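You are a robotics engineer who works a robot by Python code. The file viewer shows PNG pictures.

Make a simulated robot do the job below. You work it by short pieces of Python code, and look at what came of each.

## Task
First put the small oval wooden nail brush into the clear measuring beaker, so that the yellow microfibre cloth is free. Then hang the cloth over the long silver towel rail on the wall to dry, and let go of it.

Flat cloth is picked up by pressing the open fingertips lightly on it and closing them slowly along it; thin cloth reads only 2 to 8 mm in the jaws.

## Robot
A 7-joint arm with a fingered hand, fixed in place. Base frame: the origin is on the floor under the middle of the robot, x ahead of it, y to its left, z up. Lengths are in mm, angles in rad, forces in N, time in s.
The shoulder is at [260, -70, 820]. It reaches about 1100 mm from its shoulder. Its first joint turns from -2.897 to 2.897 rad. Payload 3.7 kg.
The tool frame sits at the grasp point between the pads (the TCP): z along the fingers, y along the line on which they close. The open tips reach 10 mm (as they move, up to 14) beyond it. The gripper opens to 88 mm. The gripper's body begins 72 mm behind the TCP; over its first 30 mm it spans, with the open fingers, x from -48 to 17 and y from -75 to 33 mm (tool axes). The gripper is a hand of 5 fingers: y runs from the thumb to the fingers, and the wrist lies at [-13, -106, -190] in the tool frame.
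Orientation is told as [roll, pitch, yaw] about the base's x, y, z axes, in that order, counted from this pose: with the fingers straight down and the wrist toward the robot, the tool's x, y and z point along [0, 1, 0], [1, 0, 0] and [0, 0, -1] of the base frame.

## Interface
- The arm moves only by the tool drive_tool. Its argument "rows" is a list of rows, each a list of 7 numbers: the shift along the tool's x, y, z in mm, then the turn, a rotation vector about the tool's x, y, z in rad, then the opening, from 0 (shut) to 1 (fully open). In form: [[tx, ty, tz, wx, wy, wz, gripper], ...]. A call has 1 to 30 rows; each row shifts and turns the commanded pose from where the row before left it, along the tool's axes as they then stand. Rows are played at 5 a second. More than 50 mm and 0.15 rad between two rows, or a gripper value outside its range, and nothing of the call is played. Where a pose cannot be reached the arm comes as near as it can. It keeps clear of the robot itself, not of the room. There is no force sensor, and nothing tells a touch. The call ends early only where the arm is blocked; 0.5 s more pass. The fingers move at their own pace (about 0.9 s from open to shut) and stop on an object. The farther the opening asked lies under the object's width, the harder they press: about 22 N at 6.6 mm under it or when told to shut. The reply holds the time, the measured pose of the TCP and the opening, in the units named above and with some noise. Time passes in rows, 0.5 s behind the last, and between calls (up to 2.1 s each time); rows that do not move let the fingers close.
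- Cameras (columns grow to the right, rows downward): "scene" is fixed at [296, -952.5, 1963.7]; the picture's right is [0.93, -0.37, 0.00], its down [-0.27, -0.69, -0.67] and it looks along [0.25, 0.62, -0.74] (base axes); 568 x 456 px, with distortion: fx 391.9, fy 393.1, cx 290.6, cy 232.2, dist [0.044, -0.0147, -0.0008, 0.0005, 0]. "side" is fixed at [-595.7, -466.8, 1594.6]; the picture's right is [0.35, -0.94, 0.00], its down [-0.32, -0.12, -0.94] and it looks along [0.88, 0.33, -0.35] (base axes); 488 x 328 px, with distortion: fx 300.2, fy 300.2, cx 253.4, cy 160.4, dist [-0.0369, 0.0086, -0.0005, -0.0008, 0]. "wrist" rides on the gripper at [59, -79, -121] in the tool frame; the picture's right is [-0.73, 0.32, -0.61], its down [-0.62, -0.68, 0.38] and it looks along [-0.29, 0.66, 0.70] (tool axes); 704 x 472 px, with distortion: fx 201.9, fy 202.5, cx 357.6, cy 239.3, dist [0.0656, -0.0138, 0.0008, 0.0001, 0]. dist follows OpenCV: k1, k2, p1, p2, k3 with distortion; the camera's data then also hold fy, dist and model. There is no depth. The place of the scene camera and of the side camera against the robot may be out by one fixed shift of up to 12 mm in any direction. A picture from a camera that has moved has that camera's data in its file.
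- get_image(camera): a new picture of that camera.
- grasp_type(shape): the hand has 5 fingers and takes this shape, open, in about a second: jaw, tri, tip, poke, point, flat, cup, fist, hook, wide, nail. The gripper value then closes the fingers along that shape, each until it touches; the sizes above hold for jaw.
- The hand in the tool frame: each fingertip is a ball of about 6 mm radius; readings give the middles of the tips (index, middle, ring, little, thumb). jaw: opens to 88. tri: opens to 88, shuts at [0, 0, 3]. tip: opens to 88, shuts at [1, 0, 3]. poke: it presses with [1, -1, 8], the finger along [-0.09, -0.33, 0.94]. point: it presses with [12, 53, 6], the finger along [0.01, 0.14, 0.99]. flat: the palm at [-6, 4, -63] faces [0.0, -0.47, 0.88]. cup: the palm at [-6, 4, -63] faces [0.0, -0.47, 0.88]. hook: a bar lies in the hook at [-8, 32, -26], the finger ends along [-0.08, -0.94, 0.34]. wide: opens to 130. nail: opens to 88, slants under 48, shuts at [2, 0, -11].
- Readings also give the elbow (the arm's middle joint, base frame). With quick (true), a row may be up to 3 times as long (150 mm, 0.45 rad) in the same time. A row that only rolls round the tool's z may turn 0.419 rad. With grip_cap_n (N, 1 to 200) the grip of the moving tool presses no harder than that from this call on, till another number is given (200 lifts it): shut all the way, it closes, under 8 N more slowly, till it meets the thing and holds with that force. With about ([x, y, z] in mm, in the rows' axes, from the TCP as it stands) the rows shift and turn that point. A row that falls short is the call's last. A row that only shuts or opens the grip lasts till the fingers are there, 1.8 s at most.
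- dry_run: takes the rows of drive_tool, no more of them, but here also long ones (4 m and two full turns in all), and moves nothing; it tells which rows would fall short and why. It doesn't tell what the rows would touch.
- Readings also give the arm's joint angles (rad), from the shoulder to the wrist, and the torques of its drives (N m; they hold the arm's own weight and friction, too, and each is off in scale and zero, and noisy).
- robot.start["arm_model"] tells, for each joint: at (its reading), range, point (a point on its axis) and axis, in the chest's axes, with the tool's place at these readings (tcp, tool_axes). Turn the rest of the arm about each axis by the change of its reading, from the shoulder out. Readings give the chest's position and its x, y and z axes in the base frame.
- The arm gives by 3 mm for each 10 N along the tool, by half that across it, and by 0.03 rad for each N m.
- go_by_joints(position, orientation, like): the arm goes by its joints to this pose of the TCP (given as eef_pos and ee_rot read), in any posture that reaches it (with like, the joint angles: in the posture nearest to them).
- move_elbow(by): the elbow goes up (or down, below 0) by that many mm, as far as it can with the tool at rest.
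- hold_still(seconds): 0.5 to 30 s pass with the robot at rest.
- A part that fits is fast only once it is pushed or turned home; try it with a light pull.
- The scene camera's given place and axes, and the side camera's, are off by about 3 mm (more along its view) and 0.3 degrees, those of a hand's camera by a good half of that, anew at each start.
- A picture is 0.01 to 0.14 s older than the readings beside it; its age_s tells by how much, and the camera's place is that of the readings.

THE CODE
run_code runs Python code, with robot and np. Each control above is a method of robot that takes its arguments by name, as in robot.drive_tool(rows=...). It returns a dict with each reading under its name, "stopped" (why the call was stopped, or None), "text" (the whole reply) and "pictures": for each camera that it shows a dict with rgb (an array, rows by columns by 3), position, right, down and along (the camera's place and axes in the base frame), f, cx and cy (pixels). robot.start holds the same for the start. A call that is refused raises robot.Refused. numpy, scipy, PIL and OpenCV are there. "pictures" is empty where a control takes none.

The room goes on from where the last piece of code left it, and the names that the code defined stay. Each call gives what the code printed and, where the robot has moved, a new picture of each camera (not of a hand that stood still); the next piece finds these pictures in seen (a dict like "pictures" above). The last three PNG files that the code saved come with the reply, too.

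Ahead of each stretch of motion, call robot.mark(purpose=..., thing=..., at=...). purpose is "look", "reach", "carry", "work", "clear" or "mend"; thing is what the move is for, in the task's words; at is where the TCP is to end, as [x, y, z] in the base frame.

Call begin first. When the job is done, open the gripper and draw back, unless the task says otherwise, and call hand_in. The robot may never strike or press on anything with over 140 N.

Request:
begin()

```text
The code runs in /workdir/runs/start0.
clock: 0.0
eef_pos: [499.5, 86.5, 1245.7]
ee_rot: [-0.001, 0.0, -0.001]
width: 87.9
shape: jaw
fingertips: [[4.9, 49.1, 1.5], [-9.5, 50.2, 2.9], [-23.1, 50.2, 0.0], [-35.7, 47.7, -16.5], [-0.2, -50.3, 1.4]]
joint angles: [-0.01, -0.546, 0.318, 1.695, -0.038, 1.354, 0.333]
joint torques: [0.14, 7.5, -1.58, -8.06, -0.03, -0.37, 0.04]
elbow: [53.8, -59.7, 1239.0]
chest position: [260.4, -0.1, 820.3]
chest axes: [[1.0, 0.0, -0.0006], [0.0, 1.0, 0.0001], [0.0006, -0.0001, 1.0]]
at 0 s; pictures: scene, wrist, side
```

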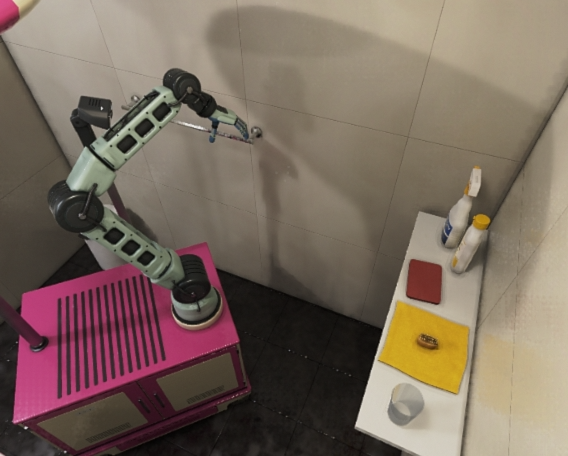

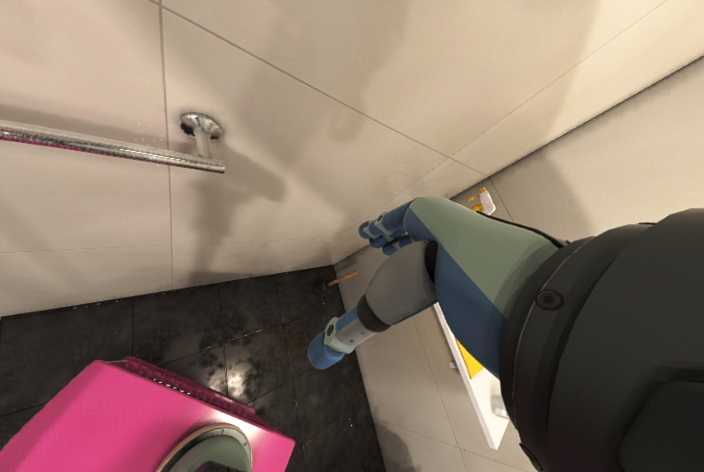

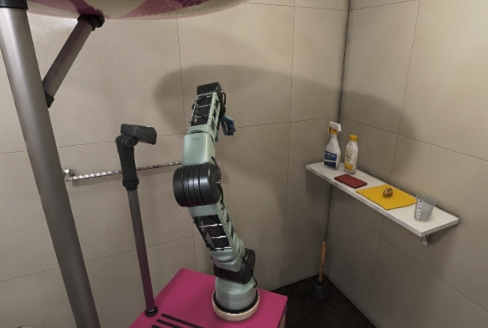

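```python
import numpy as np, cv2
from PIL import Image
S=robot.start
print(S.keys())
for k,v in S.items():
    if k not in('pictures',): print(k,v)
for c,p in S['pictures'].items():
    print(c,{k:(v if k!='rgb' else v.shape) for k,v in p.items()})
def crop(p,box,sc,name):
    im=Image.fromarray(p['rgb']).crop(box)
    im=im.resize((im.width*sc,im.height*sc),Image.BICUBIC); im.save(name)
P=S['pictures']
crop(P['scene'],(340,150,520,456),4,'a.png')
crop(P['side'],(290,110,480,260),6,'b.png')
crop(P['scene'],(100,60,300,180),6,'c.png')
```

```text
dict_keys(['stopped', 'text', 'clock', 'eef_pos', 'ee_rot', 'width', 'shape', 'fingertips', 'joint angles', 'joint torques', 'elbow', 'chest position', 'chest axes', 'pictures', 'arm_model'])
stopped None
text clock: 0.0
eef_pos: [499.5, 86.5, 1245.7]
ee_rot: [-0.001, 0.0, -0.001]
width: 87.9
shape: jaw
fingertips: [[4.9, 49.1, 1.5], [-9.5, 50.2, 2.9], [-23.1, 50.2, 0.0], [-35.7, 47.7, -16.5], [-0.2, -50.3, 1.4]]
joint angles: [-0.01, -0.546, 0.318, 1.695, -0.038, 1.354, 0.333]
joint torques: [0.14, 7.5, -1.58, -8.06, -0.03, -0.37, 0.04]
elbow: [53.8, -59.7, 1239.0]
chest position: [260.4, -0.1, 820.3]
chest axes: [[1.0, 0.0, -0.0006], [0.0, 1.0, 0.0001], [0.0006, -0.0001, 1.0]]
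clock 0.0
eef_pos [499.5, 86.5, 1245.7]
ee_rot [-0.001, 0.0, -0.001]
width 87.9
shape jaw
fingertips [[4.9, 49.1, 1.5], [-9.5, 50.2, 2.9], [-23.1, 50.2, 0.0], [-35.7, 47.7, -16.5], [-0.2, -50.3, 1.4]]
joint angles [-0.01, -0.546, 0.318, 1.695, -0.038, 1.354, 0.333]
joint torques [0.14, 7.5, -1.58, -8.06, -0.03, -0.37, 0.04]
elbow [53.8, -59.7, 1239.0]
chest position [260.4, -0.1, 820.3]
chest axes [[1.0, 0.0, -0.0006], [0.0, 1.0, 0.0001], [0.0006, -0.0001, 1.0]]
arm_model {'at': [-0.01047, -0.54594, 0.31765, 1.69524, -0.03805, 1.35368, 0.33283], 'range': [[-2.86234, 2.86234], [-1.46608, 2.05949], [-2.56563, 2.56563], [0.03491, 2.56563], [-2.86234, 2.86234], [-2.00713, 2.00713], [-3.00197, 3.00197]], 'point': [[-0.4, -69.9, -159.5], [-0.5, -69.9, 0.5], [-73.2, -70.6, 120.0], [-209.0, -58.9, 419.6], [-111.7, -15.3, 508.5], [132.0, 74.5, 616.4], [174.2, 74.5, 560.6]], 'axis': [[0.0006, -0.0001, -1.0], [-0.0105, 0.9999, -0.0001], [-0.5196, -0.0053, 0.8544], [-0.2769, 0.9471, -0.1625], [0.8665, 0.3192, 0.3838], [-0.2609, 0.9451, -0.197], [0.6023, -0.0001, -0.7983]], 'slides': [False, False, False, False, False, False, False], 'tcp': [238.0, 87.1, 426.7], 'tool_axes': [[-0.0001, 1.0, -0.0002], [1.0, 0.0001, 0.0006], [0.0006, -0.0002, -1.0]]}
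scene {'position': array([ 296. , -952.5, 1963.7]), 'right': array([ 0.9292, -0.3695,  0.    ]), 'down': array([-0.2742, -0.6896, -0.6702]), 'along': array([ 0.2476,  0.6228, -0.7421]), 'f': 391.9, 'cx': 290.6, 'cy': 232.2, 'fy': 393.1, 'dist': array([ 0.044 , -0.0147, -0.0008,  0.0005,  0.    ]), 'model': 'radial', 'age_s': 0.069, 'rgb': (456, 568, 3)}
wrist {'position': array([ 421.2,  145.2, 1366.2]), 'right': array([ 0.3233, -0.7265,  0.6064]), 'down': array([-0.6816, -0.6233, -0.3832]), 'along': array([ 0.6564, -0.2894, -0.6967]), 'f': 201.9, 'cx': 357.6, 'cy': 239.3, 'fy': 202.5, 'dist': array([ 0.0656, -0.0138,  0.0008,  0.0001,  0.    ]), 'model': 'radial', 'age_s': 0.026, 'rgb': (472, 704, 3)}
side {'position': array([-595.7, -466.8, 1594.6]), 'right': array([ 0.3491, -0.9371,  0.    ]), 'down': array([-0.3238, -0.1206, -0.9384]), 'along': array([ 0.8794,  0.3276, -0.3455]), 'f': 300.2, 'cx': 253.4, 'cy': 160.4, 'fy': 300.2, 'dist': array([-0.0369,  0.0086, -0.0005, -0.0008,  0.    ]), 'model': 'radial', 'age_s': 0.057, 'rgb': (328, 488, 3)}
at 0 s; pictures: a.png, b.png, c.png
```

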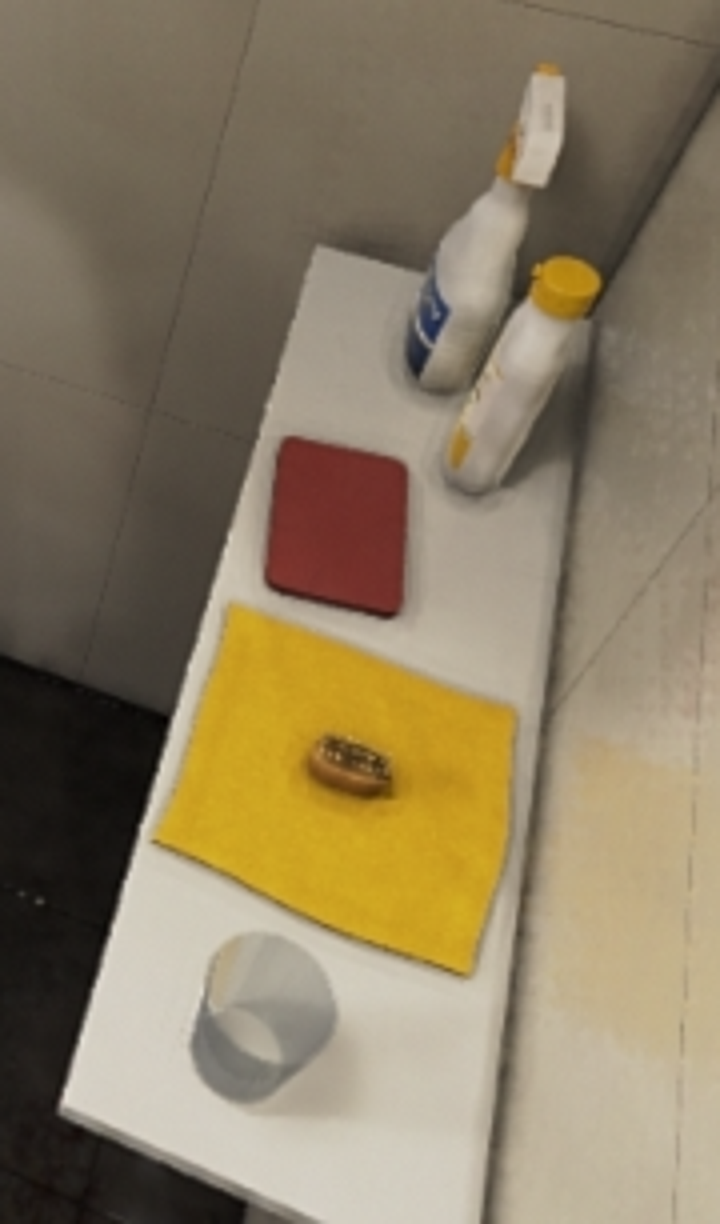

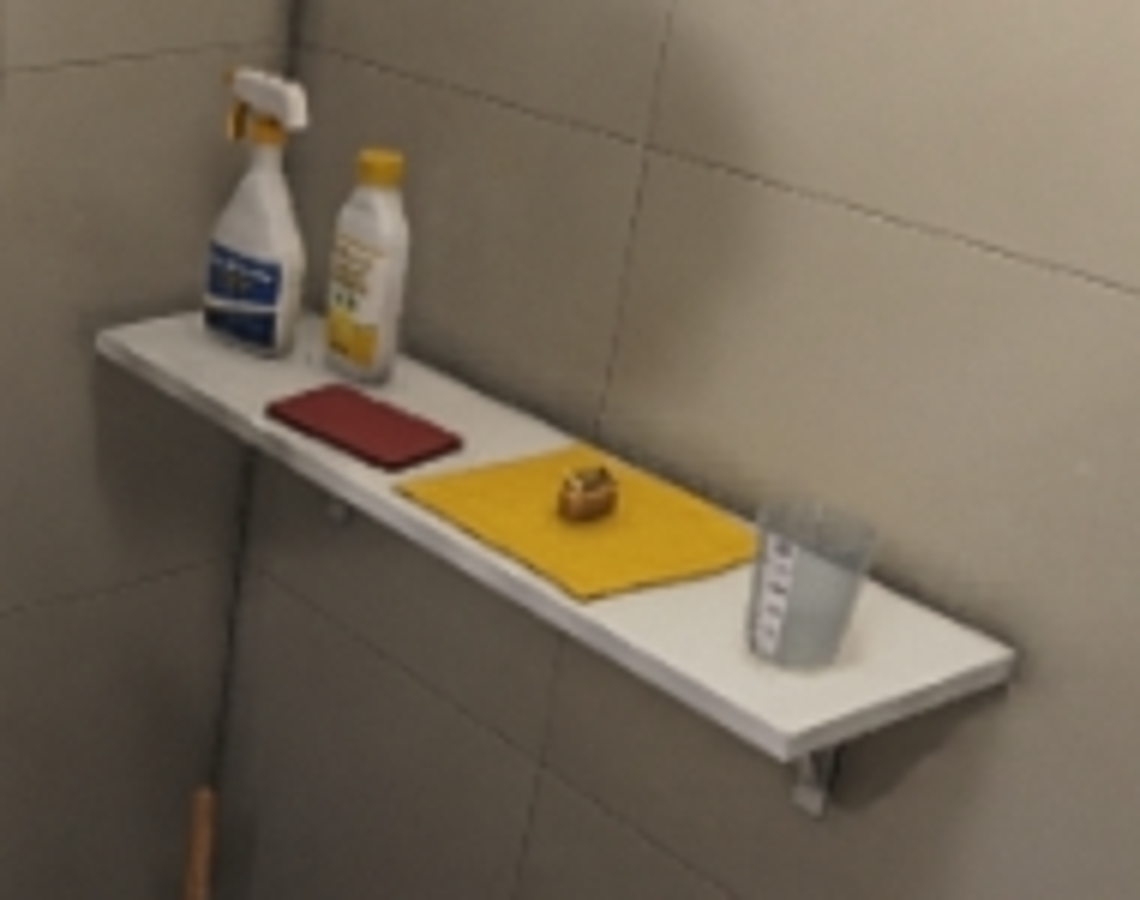

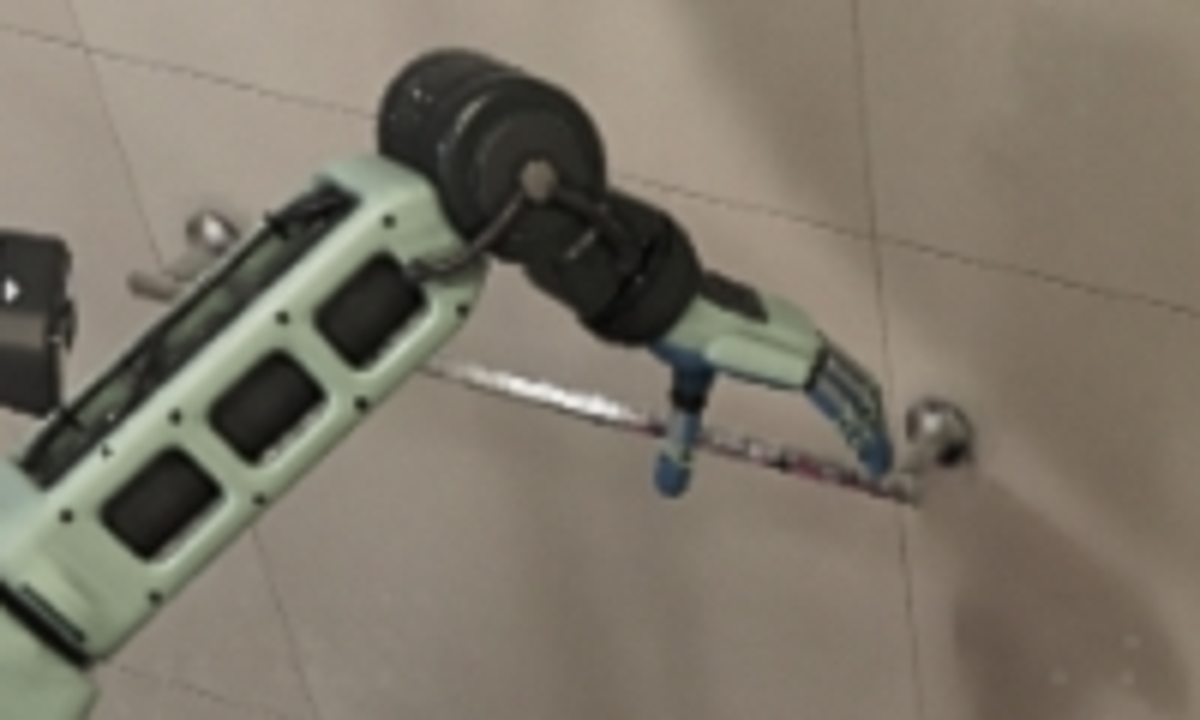

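```python
from scipy.spatial.transform import Rotation as Rot
def K(p): return np.array([[p['f'],0,p['cx']],[0,p.get('fy',p['f']),p['cy']],[0,0,1.]])
def Rc(p): return np.array([p['right'],p['down'],p['along']])
def ray(p,uv):
    n=cv2.undistortPointsIter(np.array([[uv]],float),K(p),np.array(p['dist']),None,None,(3,100,1e-9))[0,0]
    d=Rc(p).T@np.array([n[0],n[1],1]); return np.array(p['position'],float),d/np.linalg.norm(d)
def proj(p,X):
    X=np.atleast_2d(np.array(X,float)); Xc=(X-p['position'])@Rc(p).T
    uv,_=cv2.projectPoints(Xc,np.zeros(3),np.zeros(3),K(p),np.array(p['dist'])); return uv[:,0]
def tri(*obs):
    A=np.zeros((3,3));b=np.zeros(3);rs=[]
    for p,uv in obs:
        o,d=ray(p,uv);M=np.eye(3)-np.outer(d,d);A+=M;b+=M@o;rs.append((o,M))
    X=np.linalg.solve(A,b); return X.round(1),[round(float(np.linalg.norm(M@(X-o))),1) for o,M in rs]
def onz(p,uv,z):
    o,d=ray(p,uv); return (o+d*(z-o[2])/d[2]).round(1)
def A_(x,y): return (340+(x+.5)/4-.5,150+(y+.5)/4-.5)
def B_(x,y): return (290+(x+.5)/6-.5,110+(y+.5)/6-.5)
sc,sd,wr=P['scene'],P['side'],P['wrist']
for n,a,b in [('shelf far front',(316,245),(97,338)),('shelf near front',(60,1108),(787,738)),
  ('cloth ff',(230,604),(396,488)),('cloth nf',(154,842),(585,599)),('cloth fb',(517,708),(583,444)),
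  ('brush',(351,764),(587,494)),('beaker top',(272,997),(817,520)),('beaker bot',(240,1055),(793,648)),
  ('cap',(567,278),(381,156)),('red nf',(268,584),(392,468))]:
    print(n,tri((sc,A_(*a)),(sd,B_(*b))))
crop(sd,(40,130,240,220),6,'a.png')
crop(wr,(0,80,260,200),5,'b.png')
crop(sc,(405,320,455,365),20,'c.png')
```

```text
shelf far front (array([1118.8, -167.6,  931.5]), [3.5, 3.5])
shelf near front (array([ 550. , -734.5,  934.3]), [1.5, 1.5])
cloth ff (array([ 832.6, -473.9,  942.5]), [1.2, 1.2])
cloth nf (array([ 684.4, -614.5,  943.2]), [0.1, 0.1])
cloth fb (array([ 973.7, -623.4,  945.2]), [1.3, 1.3])
brush (array([ 832. , -620.1,  960.4]), [0.7, 0.7])
beaker top (array([ 664.2, -748.8, 1039.4]), [1.4, 1.4])
beaker bot (array([ 665.3, -750.7,  940.3]), [0.0, 0.0])
cap (array([1088.7, -426.2, 1153.5]), [0.5, 0.5])
red nf (array([ 868.6, -469.2,  943.5]), [0.7, 0.7])
at 0 s; pictures: a.png, b.png, c.png
```

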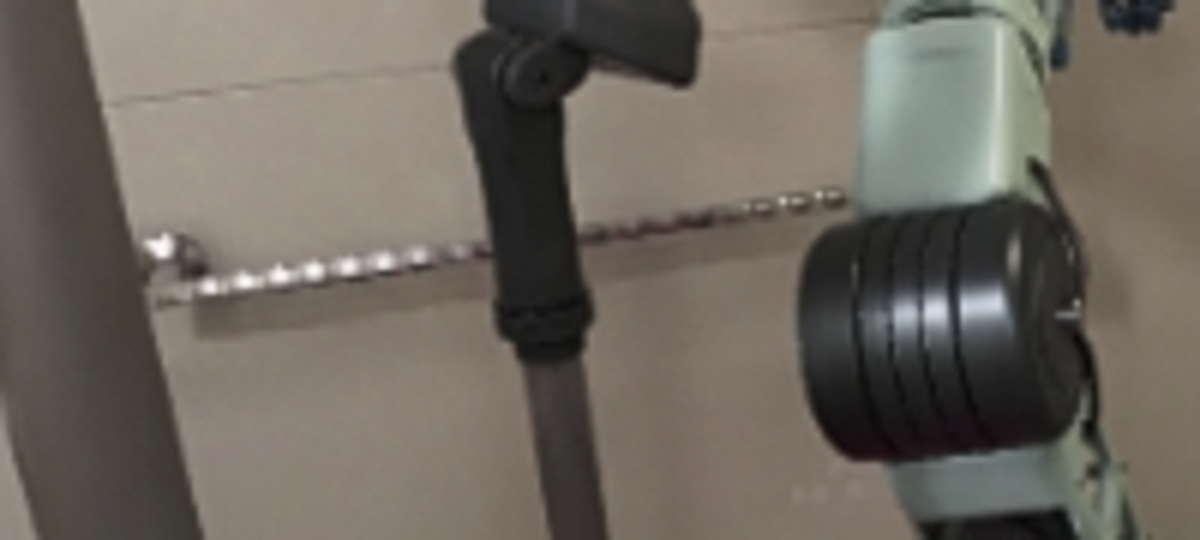

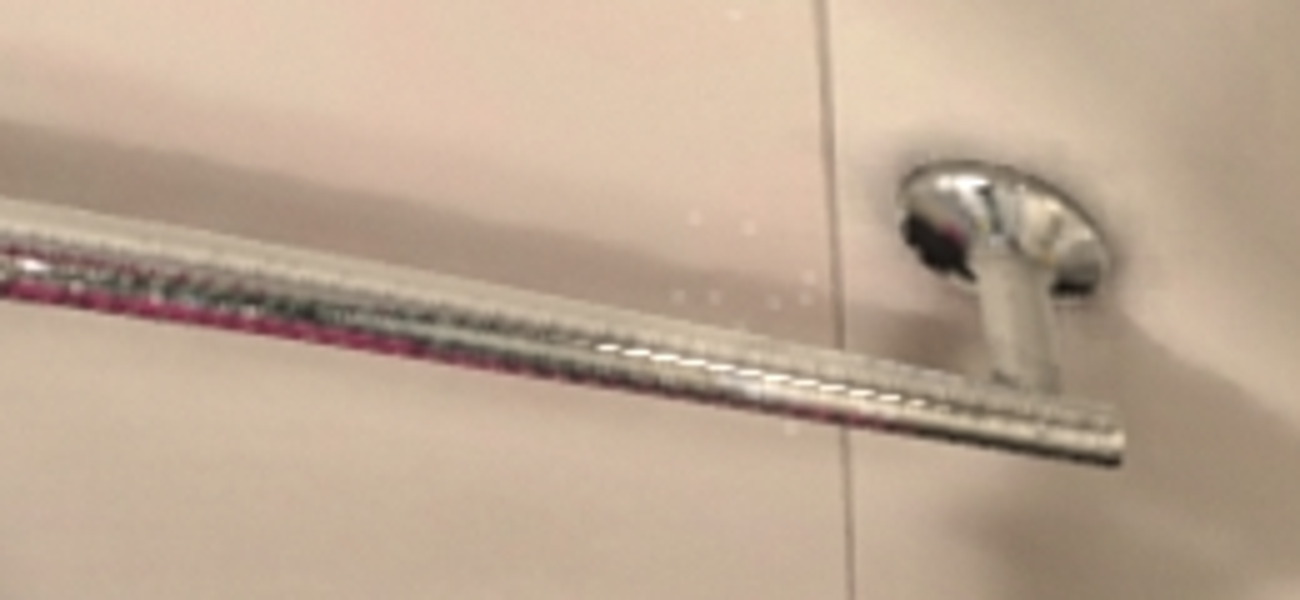

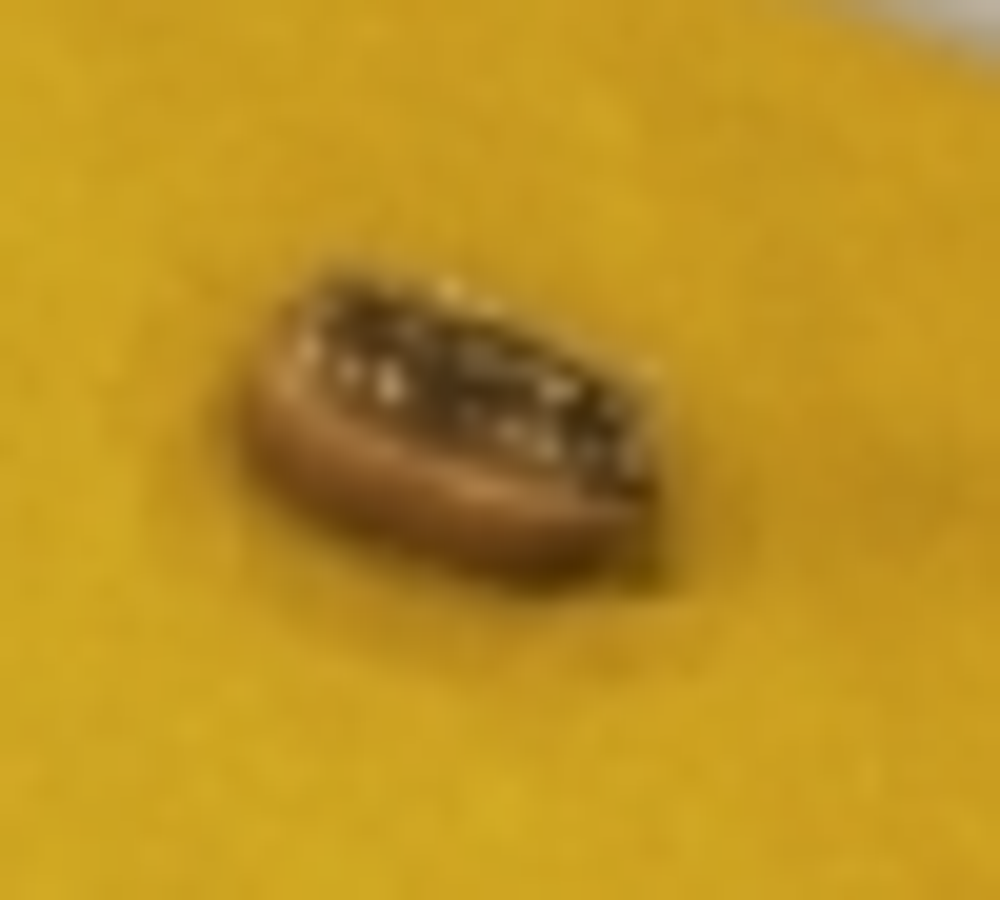

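```python
def C_(x,y): return (100+(x+.5)/6-.5,60+(y+.5)/6-.5)
def W_(x,y): return (0+(x+.5)/5-.5,80+(y+.5)/5-.5)
def D_(x,y): return (40+(x+.5)/6-.5,130+(y+.5)/6-.5)
print('rail R end',tri((sc,C_(918,492)),(wr,W_(1122,437))))
print('rail R flange',tri((sc,C_(941,432)),(wr,W_(1005,228))))
print('rail L end',tri((sc,C_(132,282)),(sd,D_(150,297))))
print('rail L flange',tri((sc,C_(211,232)),(sd,D_(172,257))))
for z in (1120,1130,1140):
  print(z,onz(wr,W_(0,247),z),onz(wr,W_(1122,437),z),onz(sd,D_(840,196),z),onz(sc,C_(440,368),z))
for n,a in [('ff',(230,604)),('nf',(154,842)),('fb',(517,708)),('nb',(472,975)),('shelfnf',(60,1108)),('shelfff',(316,245)),('shelf back',(490,1200)),('shelfback2',(570,500))]:
    X=onz(sc,A_(*a),940); print(n,X,((X[0]+X[1])*.7071).round(),((X[0]-X[1])*.7071).round())
def E_(x,y): return (405+(x+.5)/20-.5,320+(y+.5)/20-.5)
for a in [(245,385),(655,510),(430,530),(480,300)]: print(onz(sc,E_(*a),955))
for a in [(204,990),(338,1005),(262,931),(285,1065)]: print(onz(sc,A_(*a),1040))
crop(sc,(380,372,435,432),16,'a.png')
crop(sd,(370,175,445,230),16,'b.png')
```

```text
rail R end (array([ 622.5,  260.5, 1089.1]), [1.8, 1.8])
rail R flange (array([ 658.1,  322.6, 1084.9]), [2.2, 2.2])
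rail L end (array([ 194.9,  673.9, 1095. ]), [3.9, 3.9])
rail L flange (array([ 253.3,  723.5, 1094.9]), [3.4, 3.4])
1120 [ 498.   346.7 1120. ] [ 598.2  246.8 1120. ] [ 473.4  286.5 1120. ] [ 368.4  459.4 1120. ]
1130 [ 494.9  338.5 1130. ] [ 591.   242.7 1130. ] [ 450.9  270.7 1130. ] [ 367.5  442.6 1130. ]
1140 [ 491.7  330.3 1140. ] [ 583.8  238.6 1140. ] [ 428.4  254.8 1140. ] [ 366.7  425.9 1140. ]
ff [ 834.5 -471.5  940. ] 257.0 923.0
nf [ 685.7 -613.4  940. ] 51.0 919.0
fb [ 977.9 -620.4  940. ] 253.0 1130.0
nb [ 828.6 -762.5  940. ] 47.0 1125.0
shelfnf [ 547.9 -737.1  940. ] -134.0 909.0
shelfff [1114.3 -169.7  940. ] 668.0 908.0
shelf back [ 756.6 -870.4  940. ] -80.0 1150.0
shelfback2 [1135.8 -486.7  940. ] 459.0 1147.0
[ 810.6 -603.8  955. ]
[ 851.9 -639.5  955. ]
[ 821.8 -630.9  955. ]
[ 848.3 -604.8  955. ]
[ 629.4 -733.  1040. ]
[ 695.6 -767.5 1040. ]
[ 678.8 -716.4 1040. ]
[ 649.6 -783.8 1040. ]
at 0 s; pictures: a.png, b.png
```

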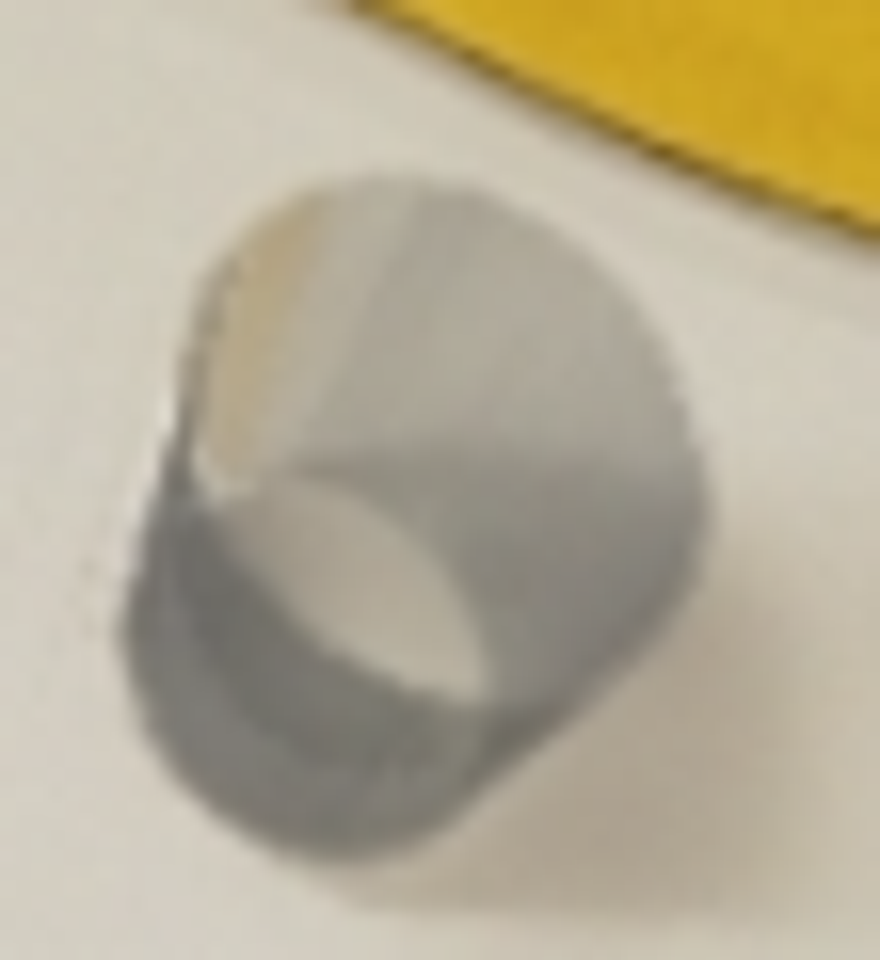

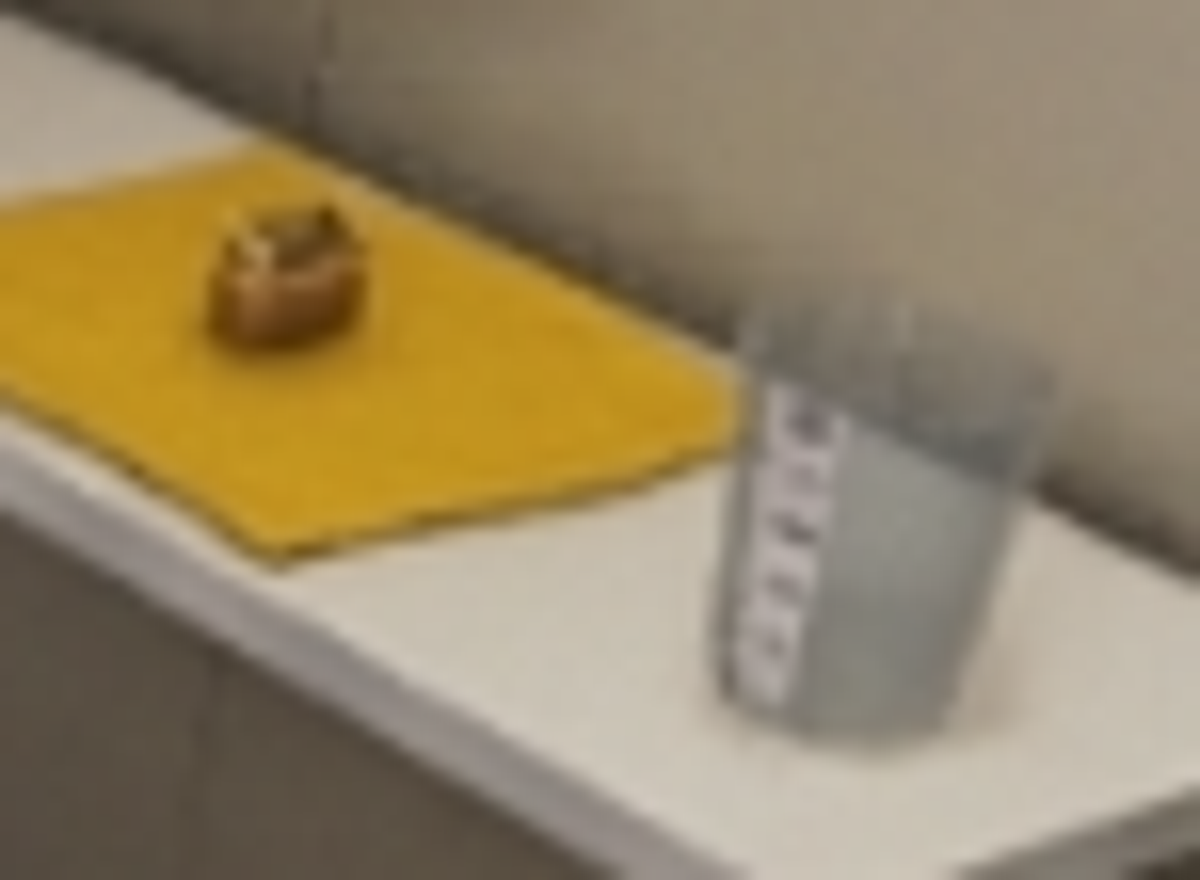

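```python
from scipy.spatial.transform import Slerp
R0=np.array([[0,1,0],[1,0,0],[0,0,-1.]]).T
s2=np.sqrt(.5)
U=np.array([s2,s2,0]);V=np.array([s2,-s2,0]);Z=np.array([0,0,1.])
def uvz(u,v,z): return U*u+V*v+Z*z
def touv(X): X=np.array(X,float); return np.array([X@U,X@V,X[2]]).round(1)
def Rof(rpy): return Rot.from_euler('xyz',rpy).as_matrix()@R0
def rpy(R): return Rot.from_matrix(R@R0.T).as_euler('xyz')
def Rt(yaw,ty=0,tx=0):
    # yaw deg about base z, then tilt about tool y, then about tool x (deg)
    return Rof([0,0,np.radians(yaw)])@Rot.from_rotvec([0,np.radians(ty),0]).as_matrix()@Rot.from_rotvec([np.radians(tx),0,0]).as_matrix()
cmd={'p':np.array(S['eef_pos']),'R':Rof(S['ee_rot']),'g':1.0}
def rows_from(poses,start=None):
    st=start or cmd; p,R=st['p'],st['R']; rows=[]
    for q,Q,g in poses:
        rows.append([*(R.T@(q-p)),*Rot.from_matrix(R.T@Q).as_rotvec(),float(np.clip(g,0,1))]); p,R=q,Q
    return [[float(x) for x in r] for r in rows]
def ease(n,a=.25):
    t=(np.arange(n)+.5)/n; w=np.minimum(1,np.minimum(t,1-t)/a+.15); return np.cumsum(w)/w.sum()
def line(q,Q,g,n,start=None,a=.25):
    st=start or cmd; sl=Slerp([0,1],Rot.from_matrix([st['R'],Q]))
    return [(st['p']+(q-st['p'])*s,sl(min(s,1)).as_matrix(),st['g']+(g-st['g'])*s) for s in ease(n,a)]
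def bez(ctrl,Q,g,n,start=None,a=.25,rs=(0,1),gs=(0,1)):
    from math import comb
    st=start or cmd; C=np.array([st['p']]+list(ctrl)); m=len(C)-1
    T=np.linspace(0,1,400); B=np.array([[comb(m,i)*t**i*(1-t)**(m-i) for i in range(m+1)] for t in T])@C
    L=np.r_[0,np.cumsum(np.linalg.norm(np.diff(B,axis=0),axis=1))];L/=L[-1]
    sl=Slerp([0,1],Rot.from_matrix([st['R'],Q])); out=[]
    for s in ease(n,a):
        q=np.array([np.interp(s,L,B[:,k]) for k in range(3)])
        r=np.clip((s-rs[0])/(rs[1]-rs[0]),0,1); h=np.clip((s-gs[0])/(gs[1]-gs[0]),0,1)
        out.append((q,sl(r).as_matrix(),st['g']+(g-st['g'])*h))
    return out
def last(poses): return dict(p=poses[-1][0],R=poses[-1][1],g=poses[-1][2])
def mx(rows): r=np.array(rows); return len(r),np.linalg.norm(r[:,:3],axis=1).max().round(1),np.linalg.norm(r[:,3:6],axis=1).max().round(3)
log=[]
def go(poses,**kw):
    rows=rows_from(poses); print('rows',mx(rows))
    r=robot.drive_tool(rows=rows,**kw); cmd.update(last(poses)); log.append(r)
    print(r['text']); print('uvz',touv(r['eef_pos']),'err',(np.array(r['eef_pos'])-cmd['p']).round(1),'rot err',Rot.from_matrix(cmd['R'].T@Rof(r['ee_rot'])).as_rotvec().round(3))
    return r
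def dry(poses):
    rows=rows_from(poses); print(mx(rows)); print(robot.dry_run(rows=rows)['text'])
Rb=Rt(49,-25); print(Rb.round(2), [touv(Rb[:,i]*100) for i in range(3)])
brush=np.array([831,-621,952.])
pre=brush-Rb[:,2]*110
print(pre,touv(pre))
ps=bez([uvz(250,700,1230),pre],Rb,.75,22)
dry(ps+line(brush,Rb,.75,5,start=last(ps)))
```

```text
[[-0.68  0.66  0.32]
 [ 0.59  0.75 -0.28]
 [-0.42  0.   -0.91]] [array([ -6.3, -90.4, -42.3]), array([99.8, -7. ,  0. ]), array([  2.9,  42.2, -90.6])]
[ 795.9150544  -590.50112209 1051.69385657] [ 145.2  980.3 1051.7]
(27, np.float64(42.8), np.float64(0.053))
every row is in reach
fingertips at the last pose, as now bent (base frame): [[860.0, -581.0, 948.0], [870.0, -589.0, 953.0], [879.0, -596.0, 962.0], [881.0, -601.0, 982.0], [798.0, -658.0, 951.0]]
at 0 s; pictures: scene, wrist, side
```

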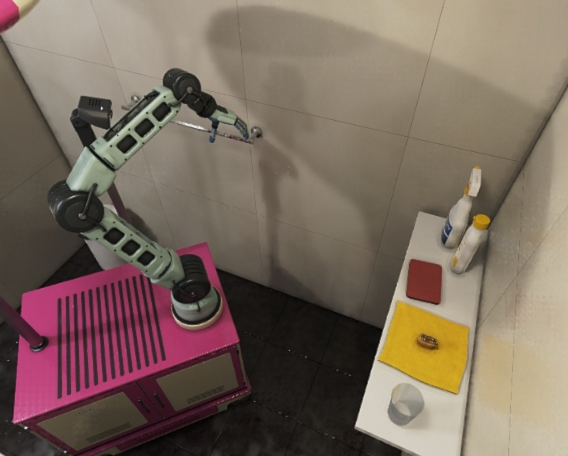

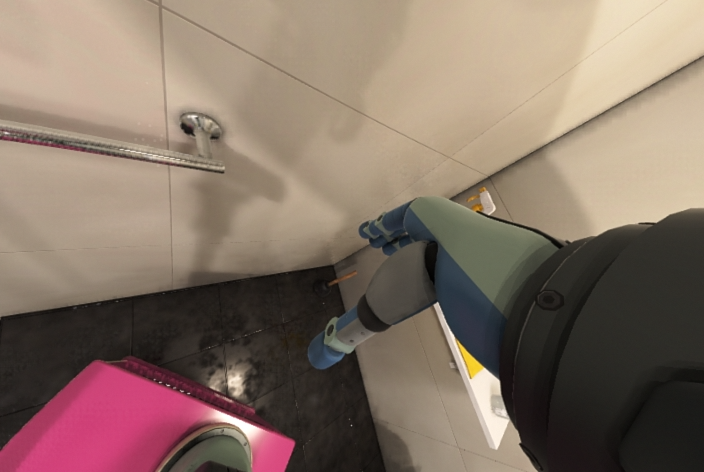

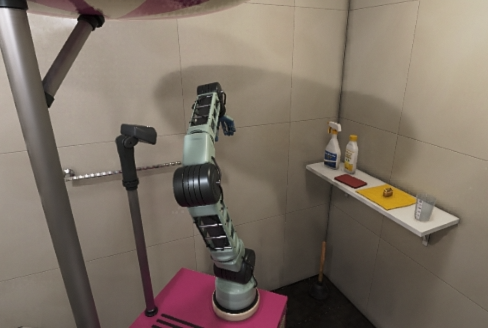

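```python
robot.mark(purpose="reach",thing="small oval wooden nail brush",at=[831,-621,952])
r=robot.grasp_type(shape='tri'); print(r['text'])
r=go(ps)
```

```text
clock: 0.9
eef_pos: [499.3, 86.7, 1246.1]
ee_rot: [-0.001, 0.002, -0.001]
width: 86.4
shape: tri
fingertips: [[7.6, 48.7, 2.0], [-6.7, 50.1, 2.2], [-21.0, -5.9, -41.8], [-31.2, -8.1, -46.9], [-0.2, -50.3, 1.4]]
joint angles: [-0.01, -0.546, 0.318, 1.693, -0.038, 1.356, 0.333]
joint torques: [0.14, 7.69, -1.48, -8.04, -0.03, -0.35, 0.0]
elbow: [53.8, -59.7, 1239.0]
chest position: [260.4, -0.1, 820.3]
chest axes: [[1.0, 0.0, -0.0006], [0.0, 1.0, 0.0001], [0.0006, -0.0001, 1.0]]
rows (22, np.float64(42.8), np.float64(0.053))
clock: 7.1
eef_pos: [795.8, -590.7, 1050.8]
ee_rot: [-0.433, -0.001, 0.856]
width: 65.1
shape: tri
fingertips: [[6.8, 38.9, 3.6], [-8.0, 39.1, 3.4], [-20.6, -6.4, -46.3], [-30.8, -7.6, -52.1], [0.3, -39.6, 2.2]]
joint angles: [0.449, 0.7, -1.002, 1.049, 1.34, 1.662, -2.206]
joint torques: [0.53, -35.81, -3.65, -7.23, 0.65, 0.15, 0.07]
elbow: [531.1, -242.2, 1160.8]
joints allow a turn about the tool's z of: [4.189, -0.873]
chest position: [261.7, -1.3, 818.7]
chest axes: [[1.0, 0.0, -0.0011], [0.0, 1.0, 0.0011], [0.0011, -0.0011, 1.0]]
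uvz [ 145.   980.4 1050.8] err [-0.1 -0.2 -0.9] rot err [-0.001  0.003 -0.   ]
at 7 s; pictures: scene, wrist, side
```

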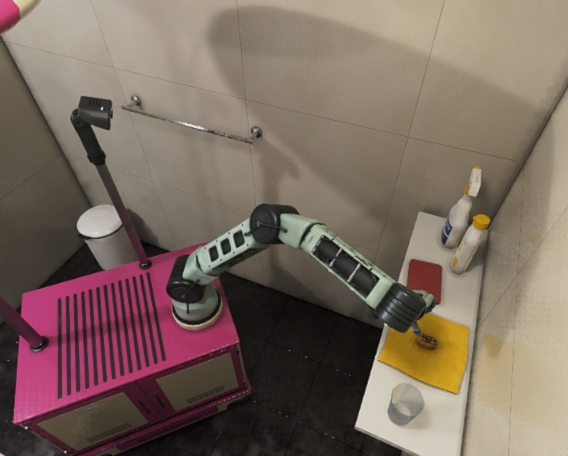

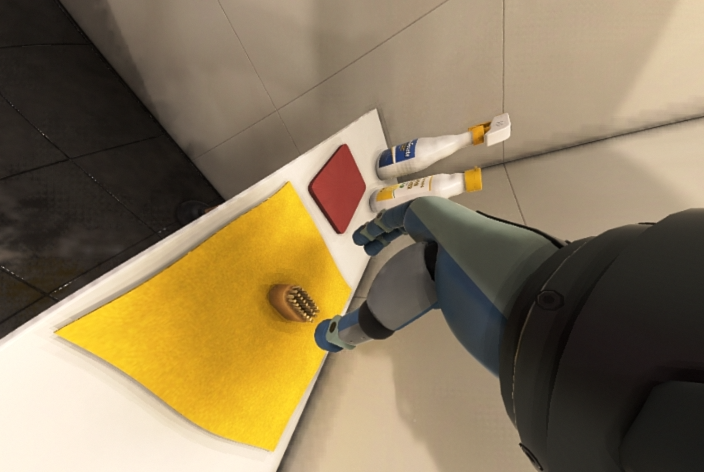

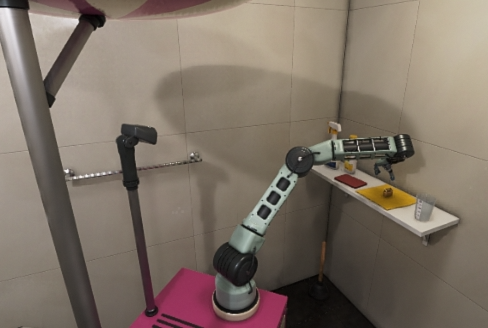

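```python
P1={k:dict(v) for k,v in seen.items()}
w1=P1['wrist']
print({k:v for k,v in w1.items() if k!='rgb'})
crop(w1,(250,265,350,365),10,'a.png')
crop(w1,(30,160,370,472),4,'b.png')
crop(P1['side'],(340,125,440,225),10,'c.png')
```

```text
{'position': array([ 665.1, -582.1, 1136.4]), 'right': array([ 0.5167, -0.0208,  0.856 ]), 'down': array([ 0.1041, -0.9908, -0.0868]), 'along': array([ 0.8499,  0.134 , -0.5097]), 'f': 201.9, 'cx': 357.6, 'cy': 239.3, 'fy': 202.5, 'dist': array([ 0.0656, -0.0138,  0.0008,  0.0001,  0.    ]), 'model': 'radial', 'age_s': 0.024}
at 7 s; pictures: a.png, b.png, c.png
```

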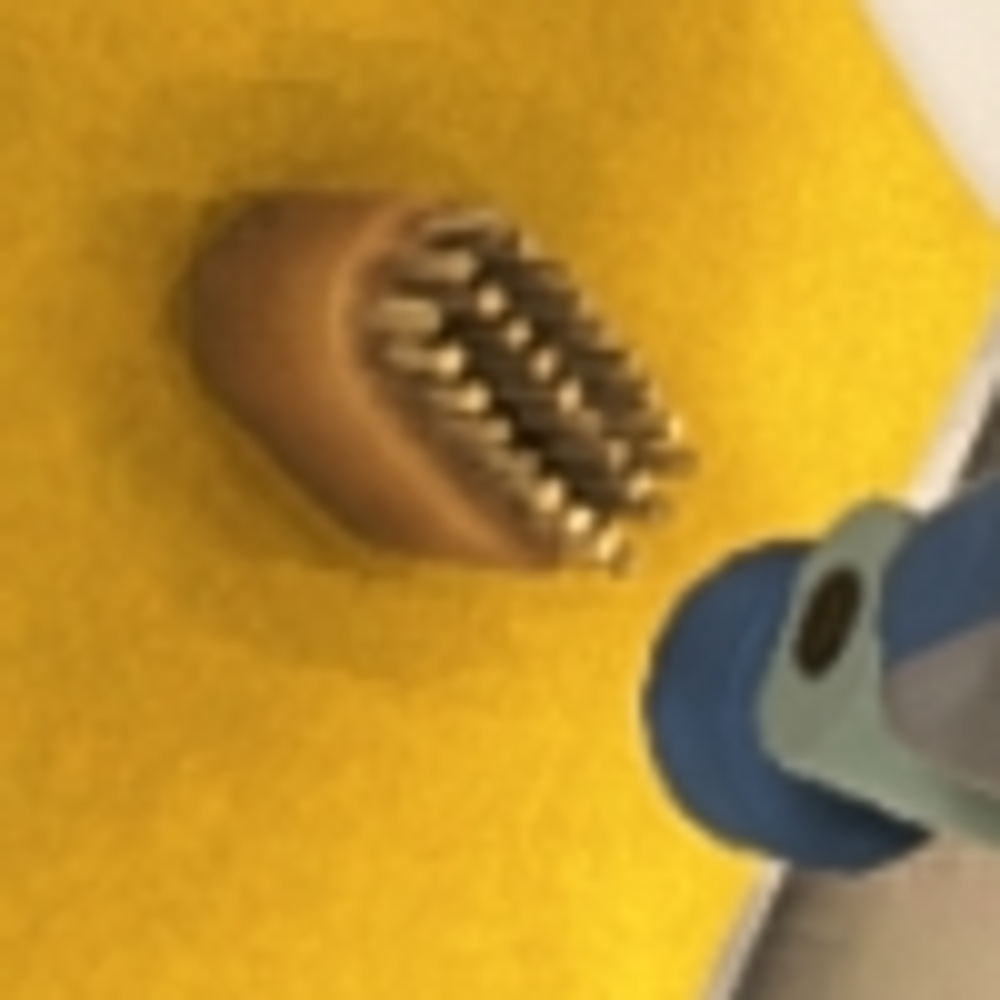

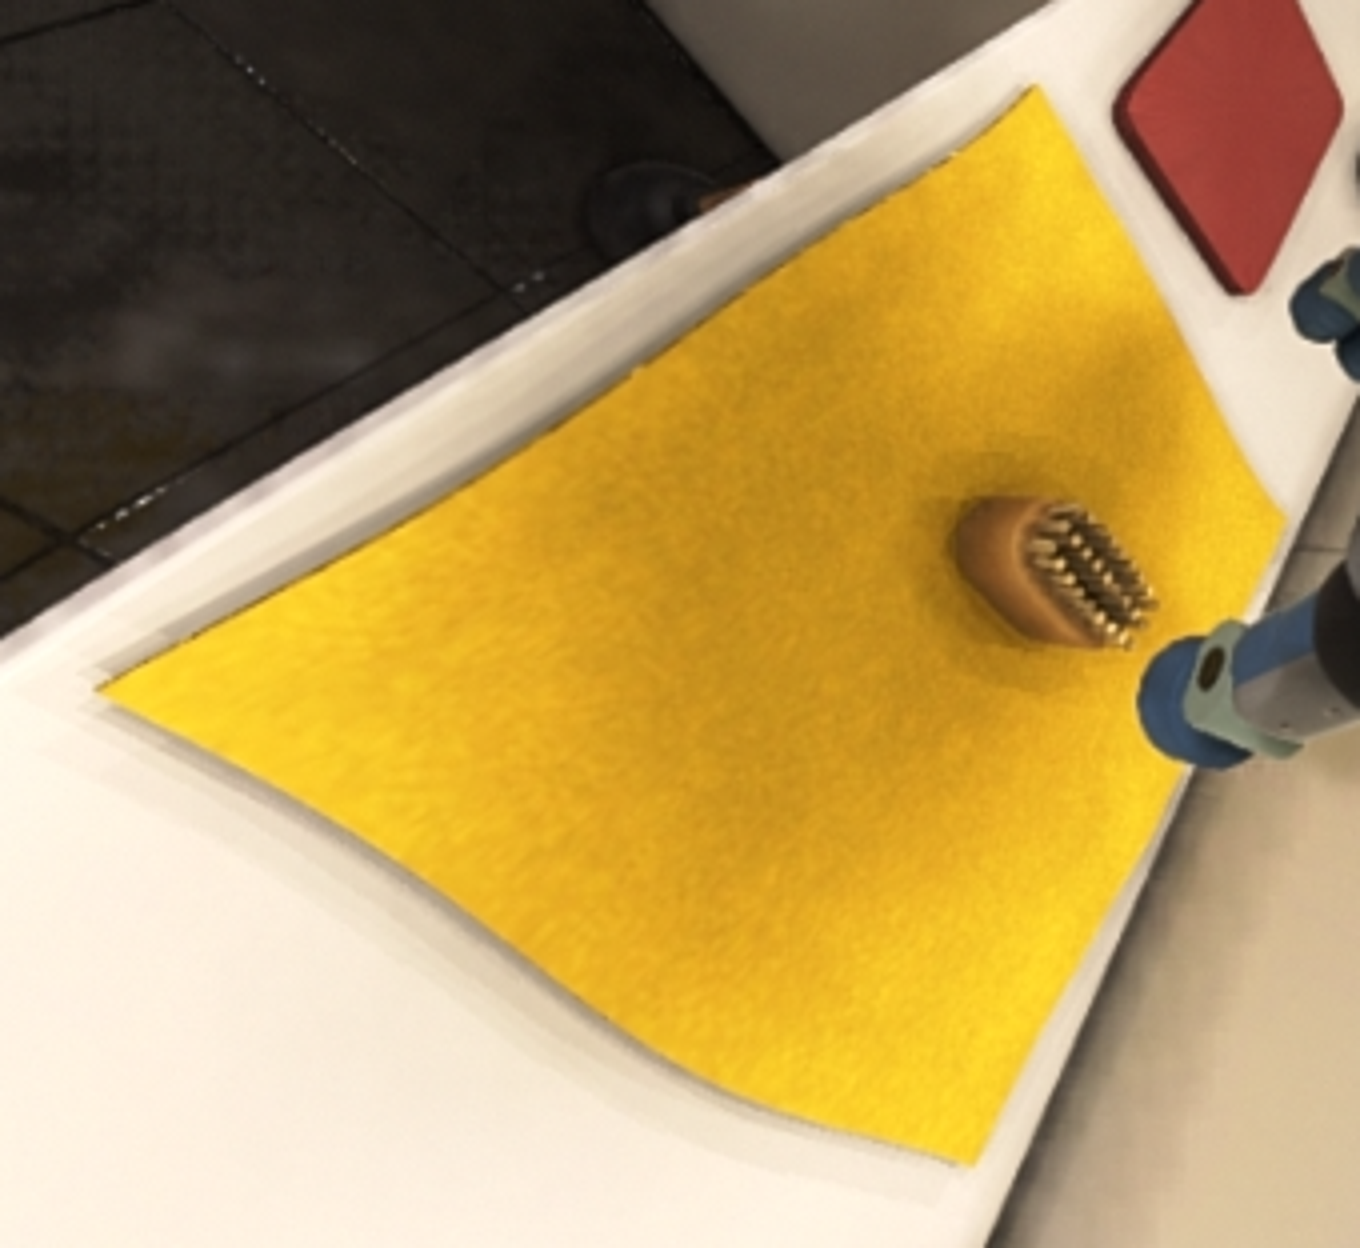

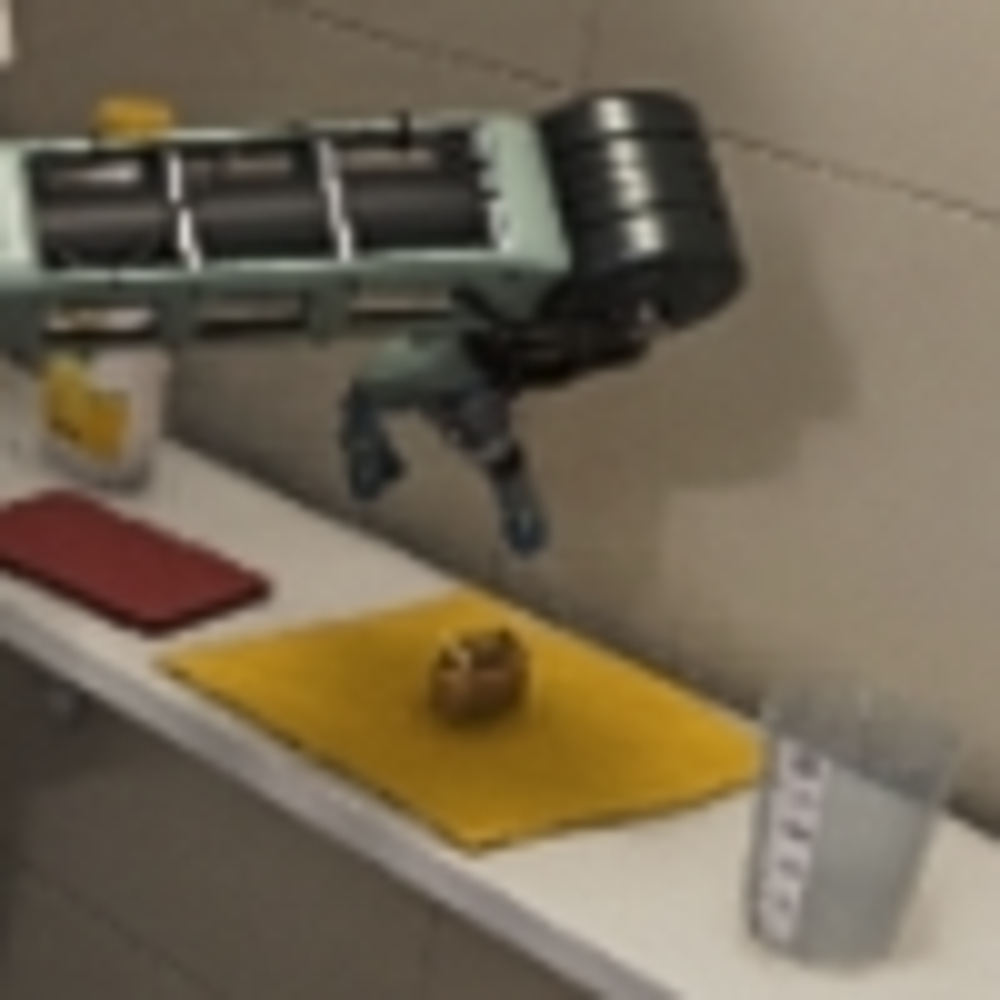

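```python
def F(box0,s): return lambda x,y:(box0[0]+(x+.5)/s-.5,box0[1]+(y+.5)/s-.5)
Wb=F((30,160),4); Wa=F((250,265),10); Sc=F((340,125),10)
for n,a,b,w in [('ff',(230,604),(396,488),(1036,86)),('nf',(154,842),(585,599),(97,688)),('fb',(517,708),(583,444),(1287,520)),('nb',(472,975),None,(975,1165))]:
    o=[(sc,A_(*a)),(w1,Wb(*w))]+([(sd,B_(*b))] if b else [])
    print(n,tri(*o), onz(w1,Wb(*w),940))
def tipsW(r): 
    R=Rof(r['ee_rot']); return np.array(r['eef_pos'])+np.array(r['fingertips'])@R.T
print(proj(P1['side'],tipsW(log[-1])),Sc(526,533),Sc(368,483))
print(proj(sc,tipsW(S)),C_(671,483),C_(877,462))
print(proj(w1,tipsW(log[-1])))
crop(P1['scene'],(110,85,275,155),8,'a.png')
crop(P1['side'],(55,140,215,190),8,'b.png')
crop(w1,(290,95,520,255),6,'c.png')
```

```text
ff (array([ 831. , -474.3,  941.9]), [2.6, 2.8, 0.8]) [ 829.  -474.9  940. ]
nf (array([ 684.7, -613.1,  942.3]), [1.0, 2.6, 1.7]) [ 684.5 -610.8  940. ]
fb (array([ 974.4, -622.5,  941.3]), [2.5, 4.7, 3.4]) [ 968. -621.  940.]
nb (array([ 828.7, -762.3,  935.6]), [2.0, 2.0]) [ 822.7 -758.   940. ]
[[376.43056784 175.11210502]
 [378.52400815 173.31583628]
 [386.89930946 166.82481032]
 [388.45254728 164.67983322]
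 [391.44175475 180.05825246]] (392.15, 177.85) (376.35, 172.85)
[[242.9835578  135.06319859]
 [244.70598575 137.84450707]
 [245.91729071 139.42398257]
 [245.89932589 137.26537662]
 [212.65053153 142.71091346]] (211.41666666666669, 140.08333333333331) (245.75, 136.58333333333331)
[[357.50383554 239.5623105 ]
 [369.50329455 249.50604503]
 [416.25505836 287.50004761]
 [435.27338611 296.92324381]
 [325.93537923 330.37068757]]
at 7 s; pictures: a.png, b.png, c.png
```

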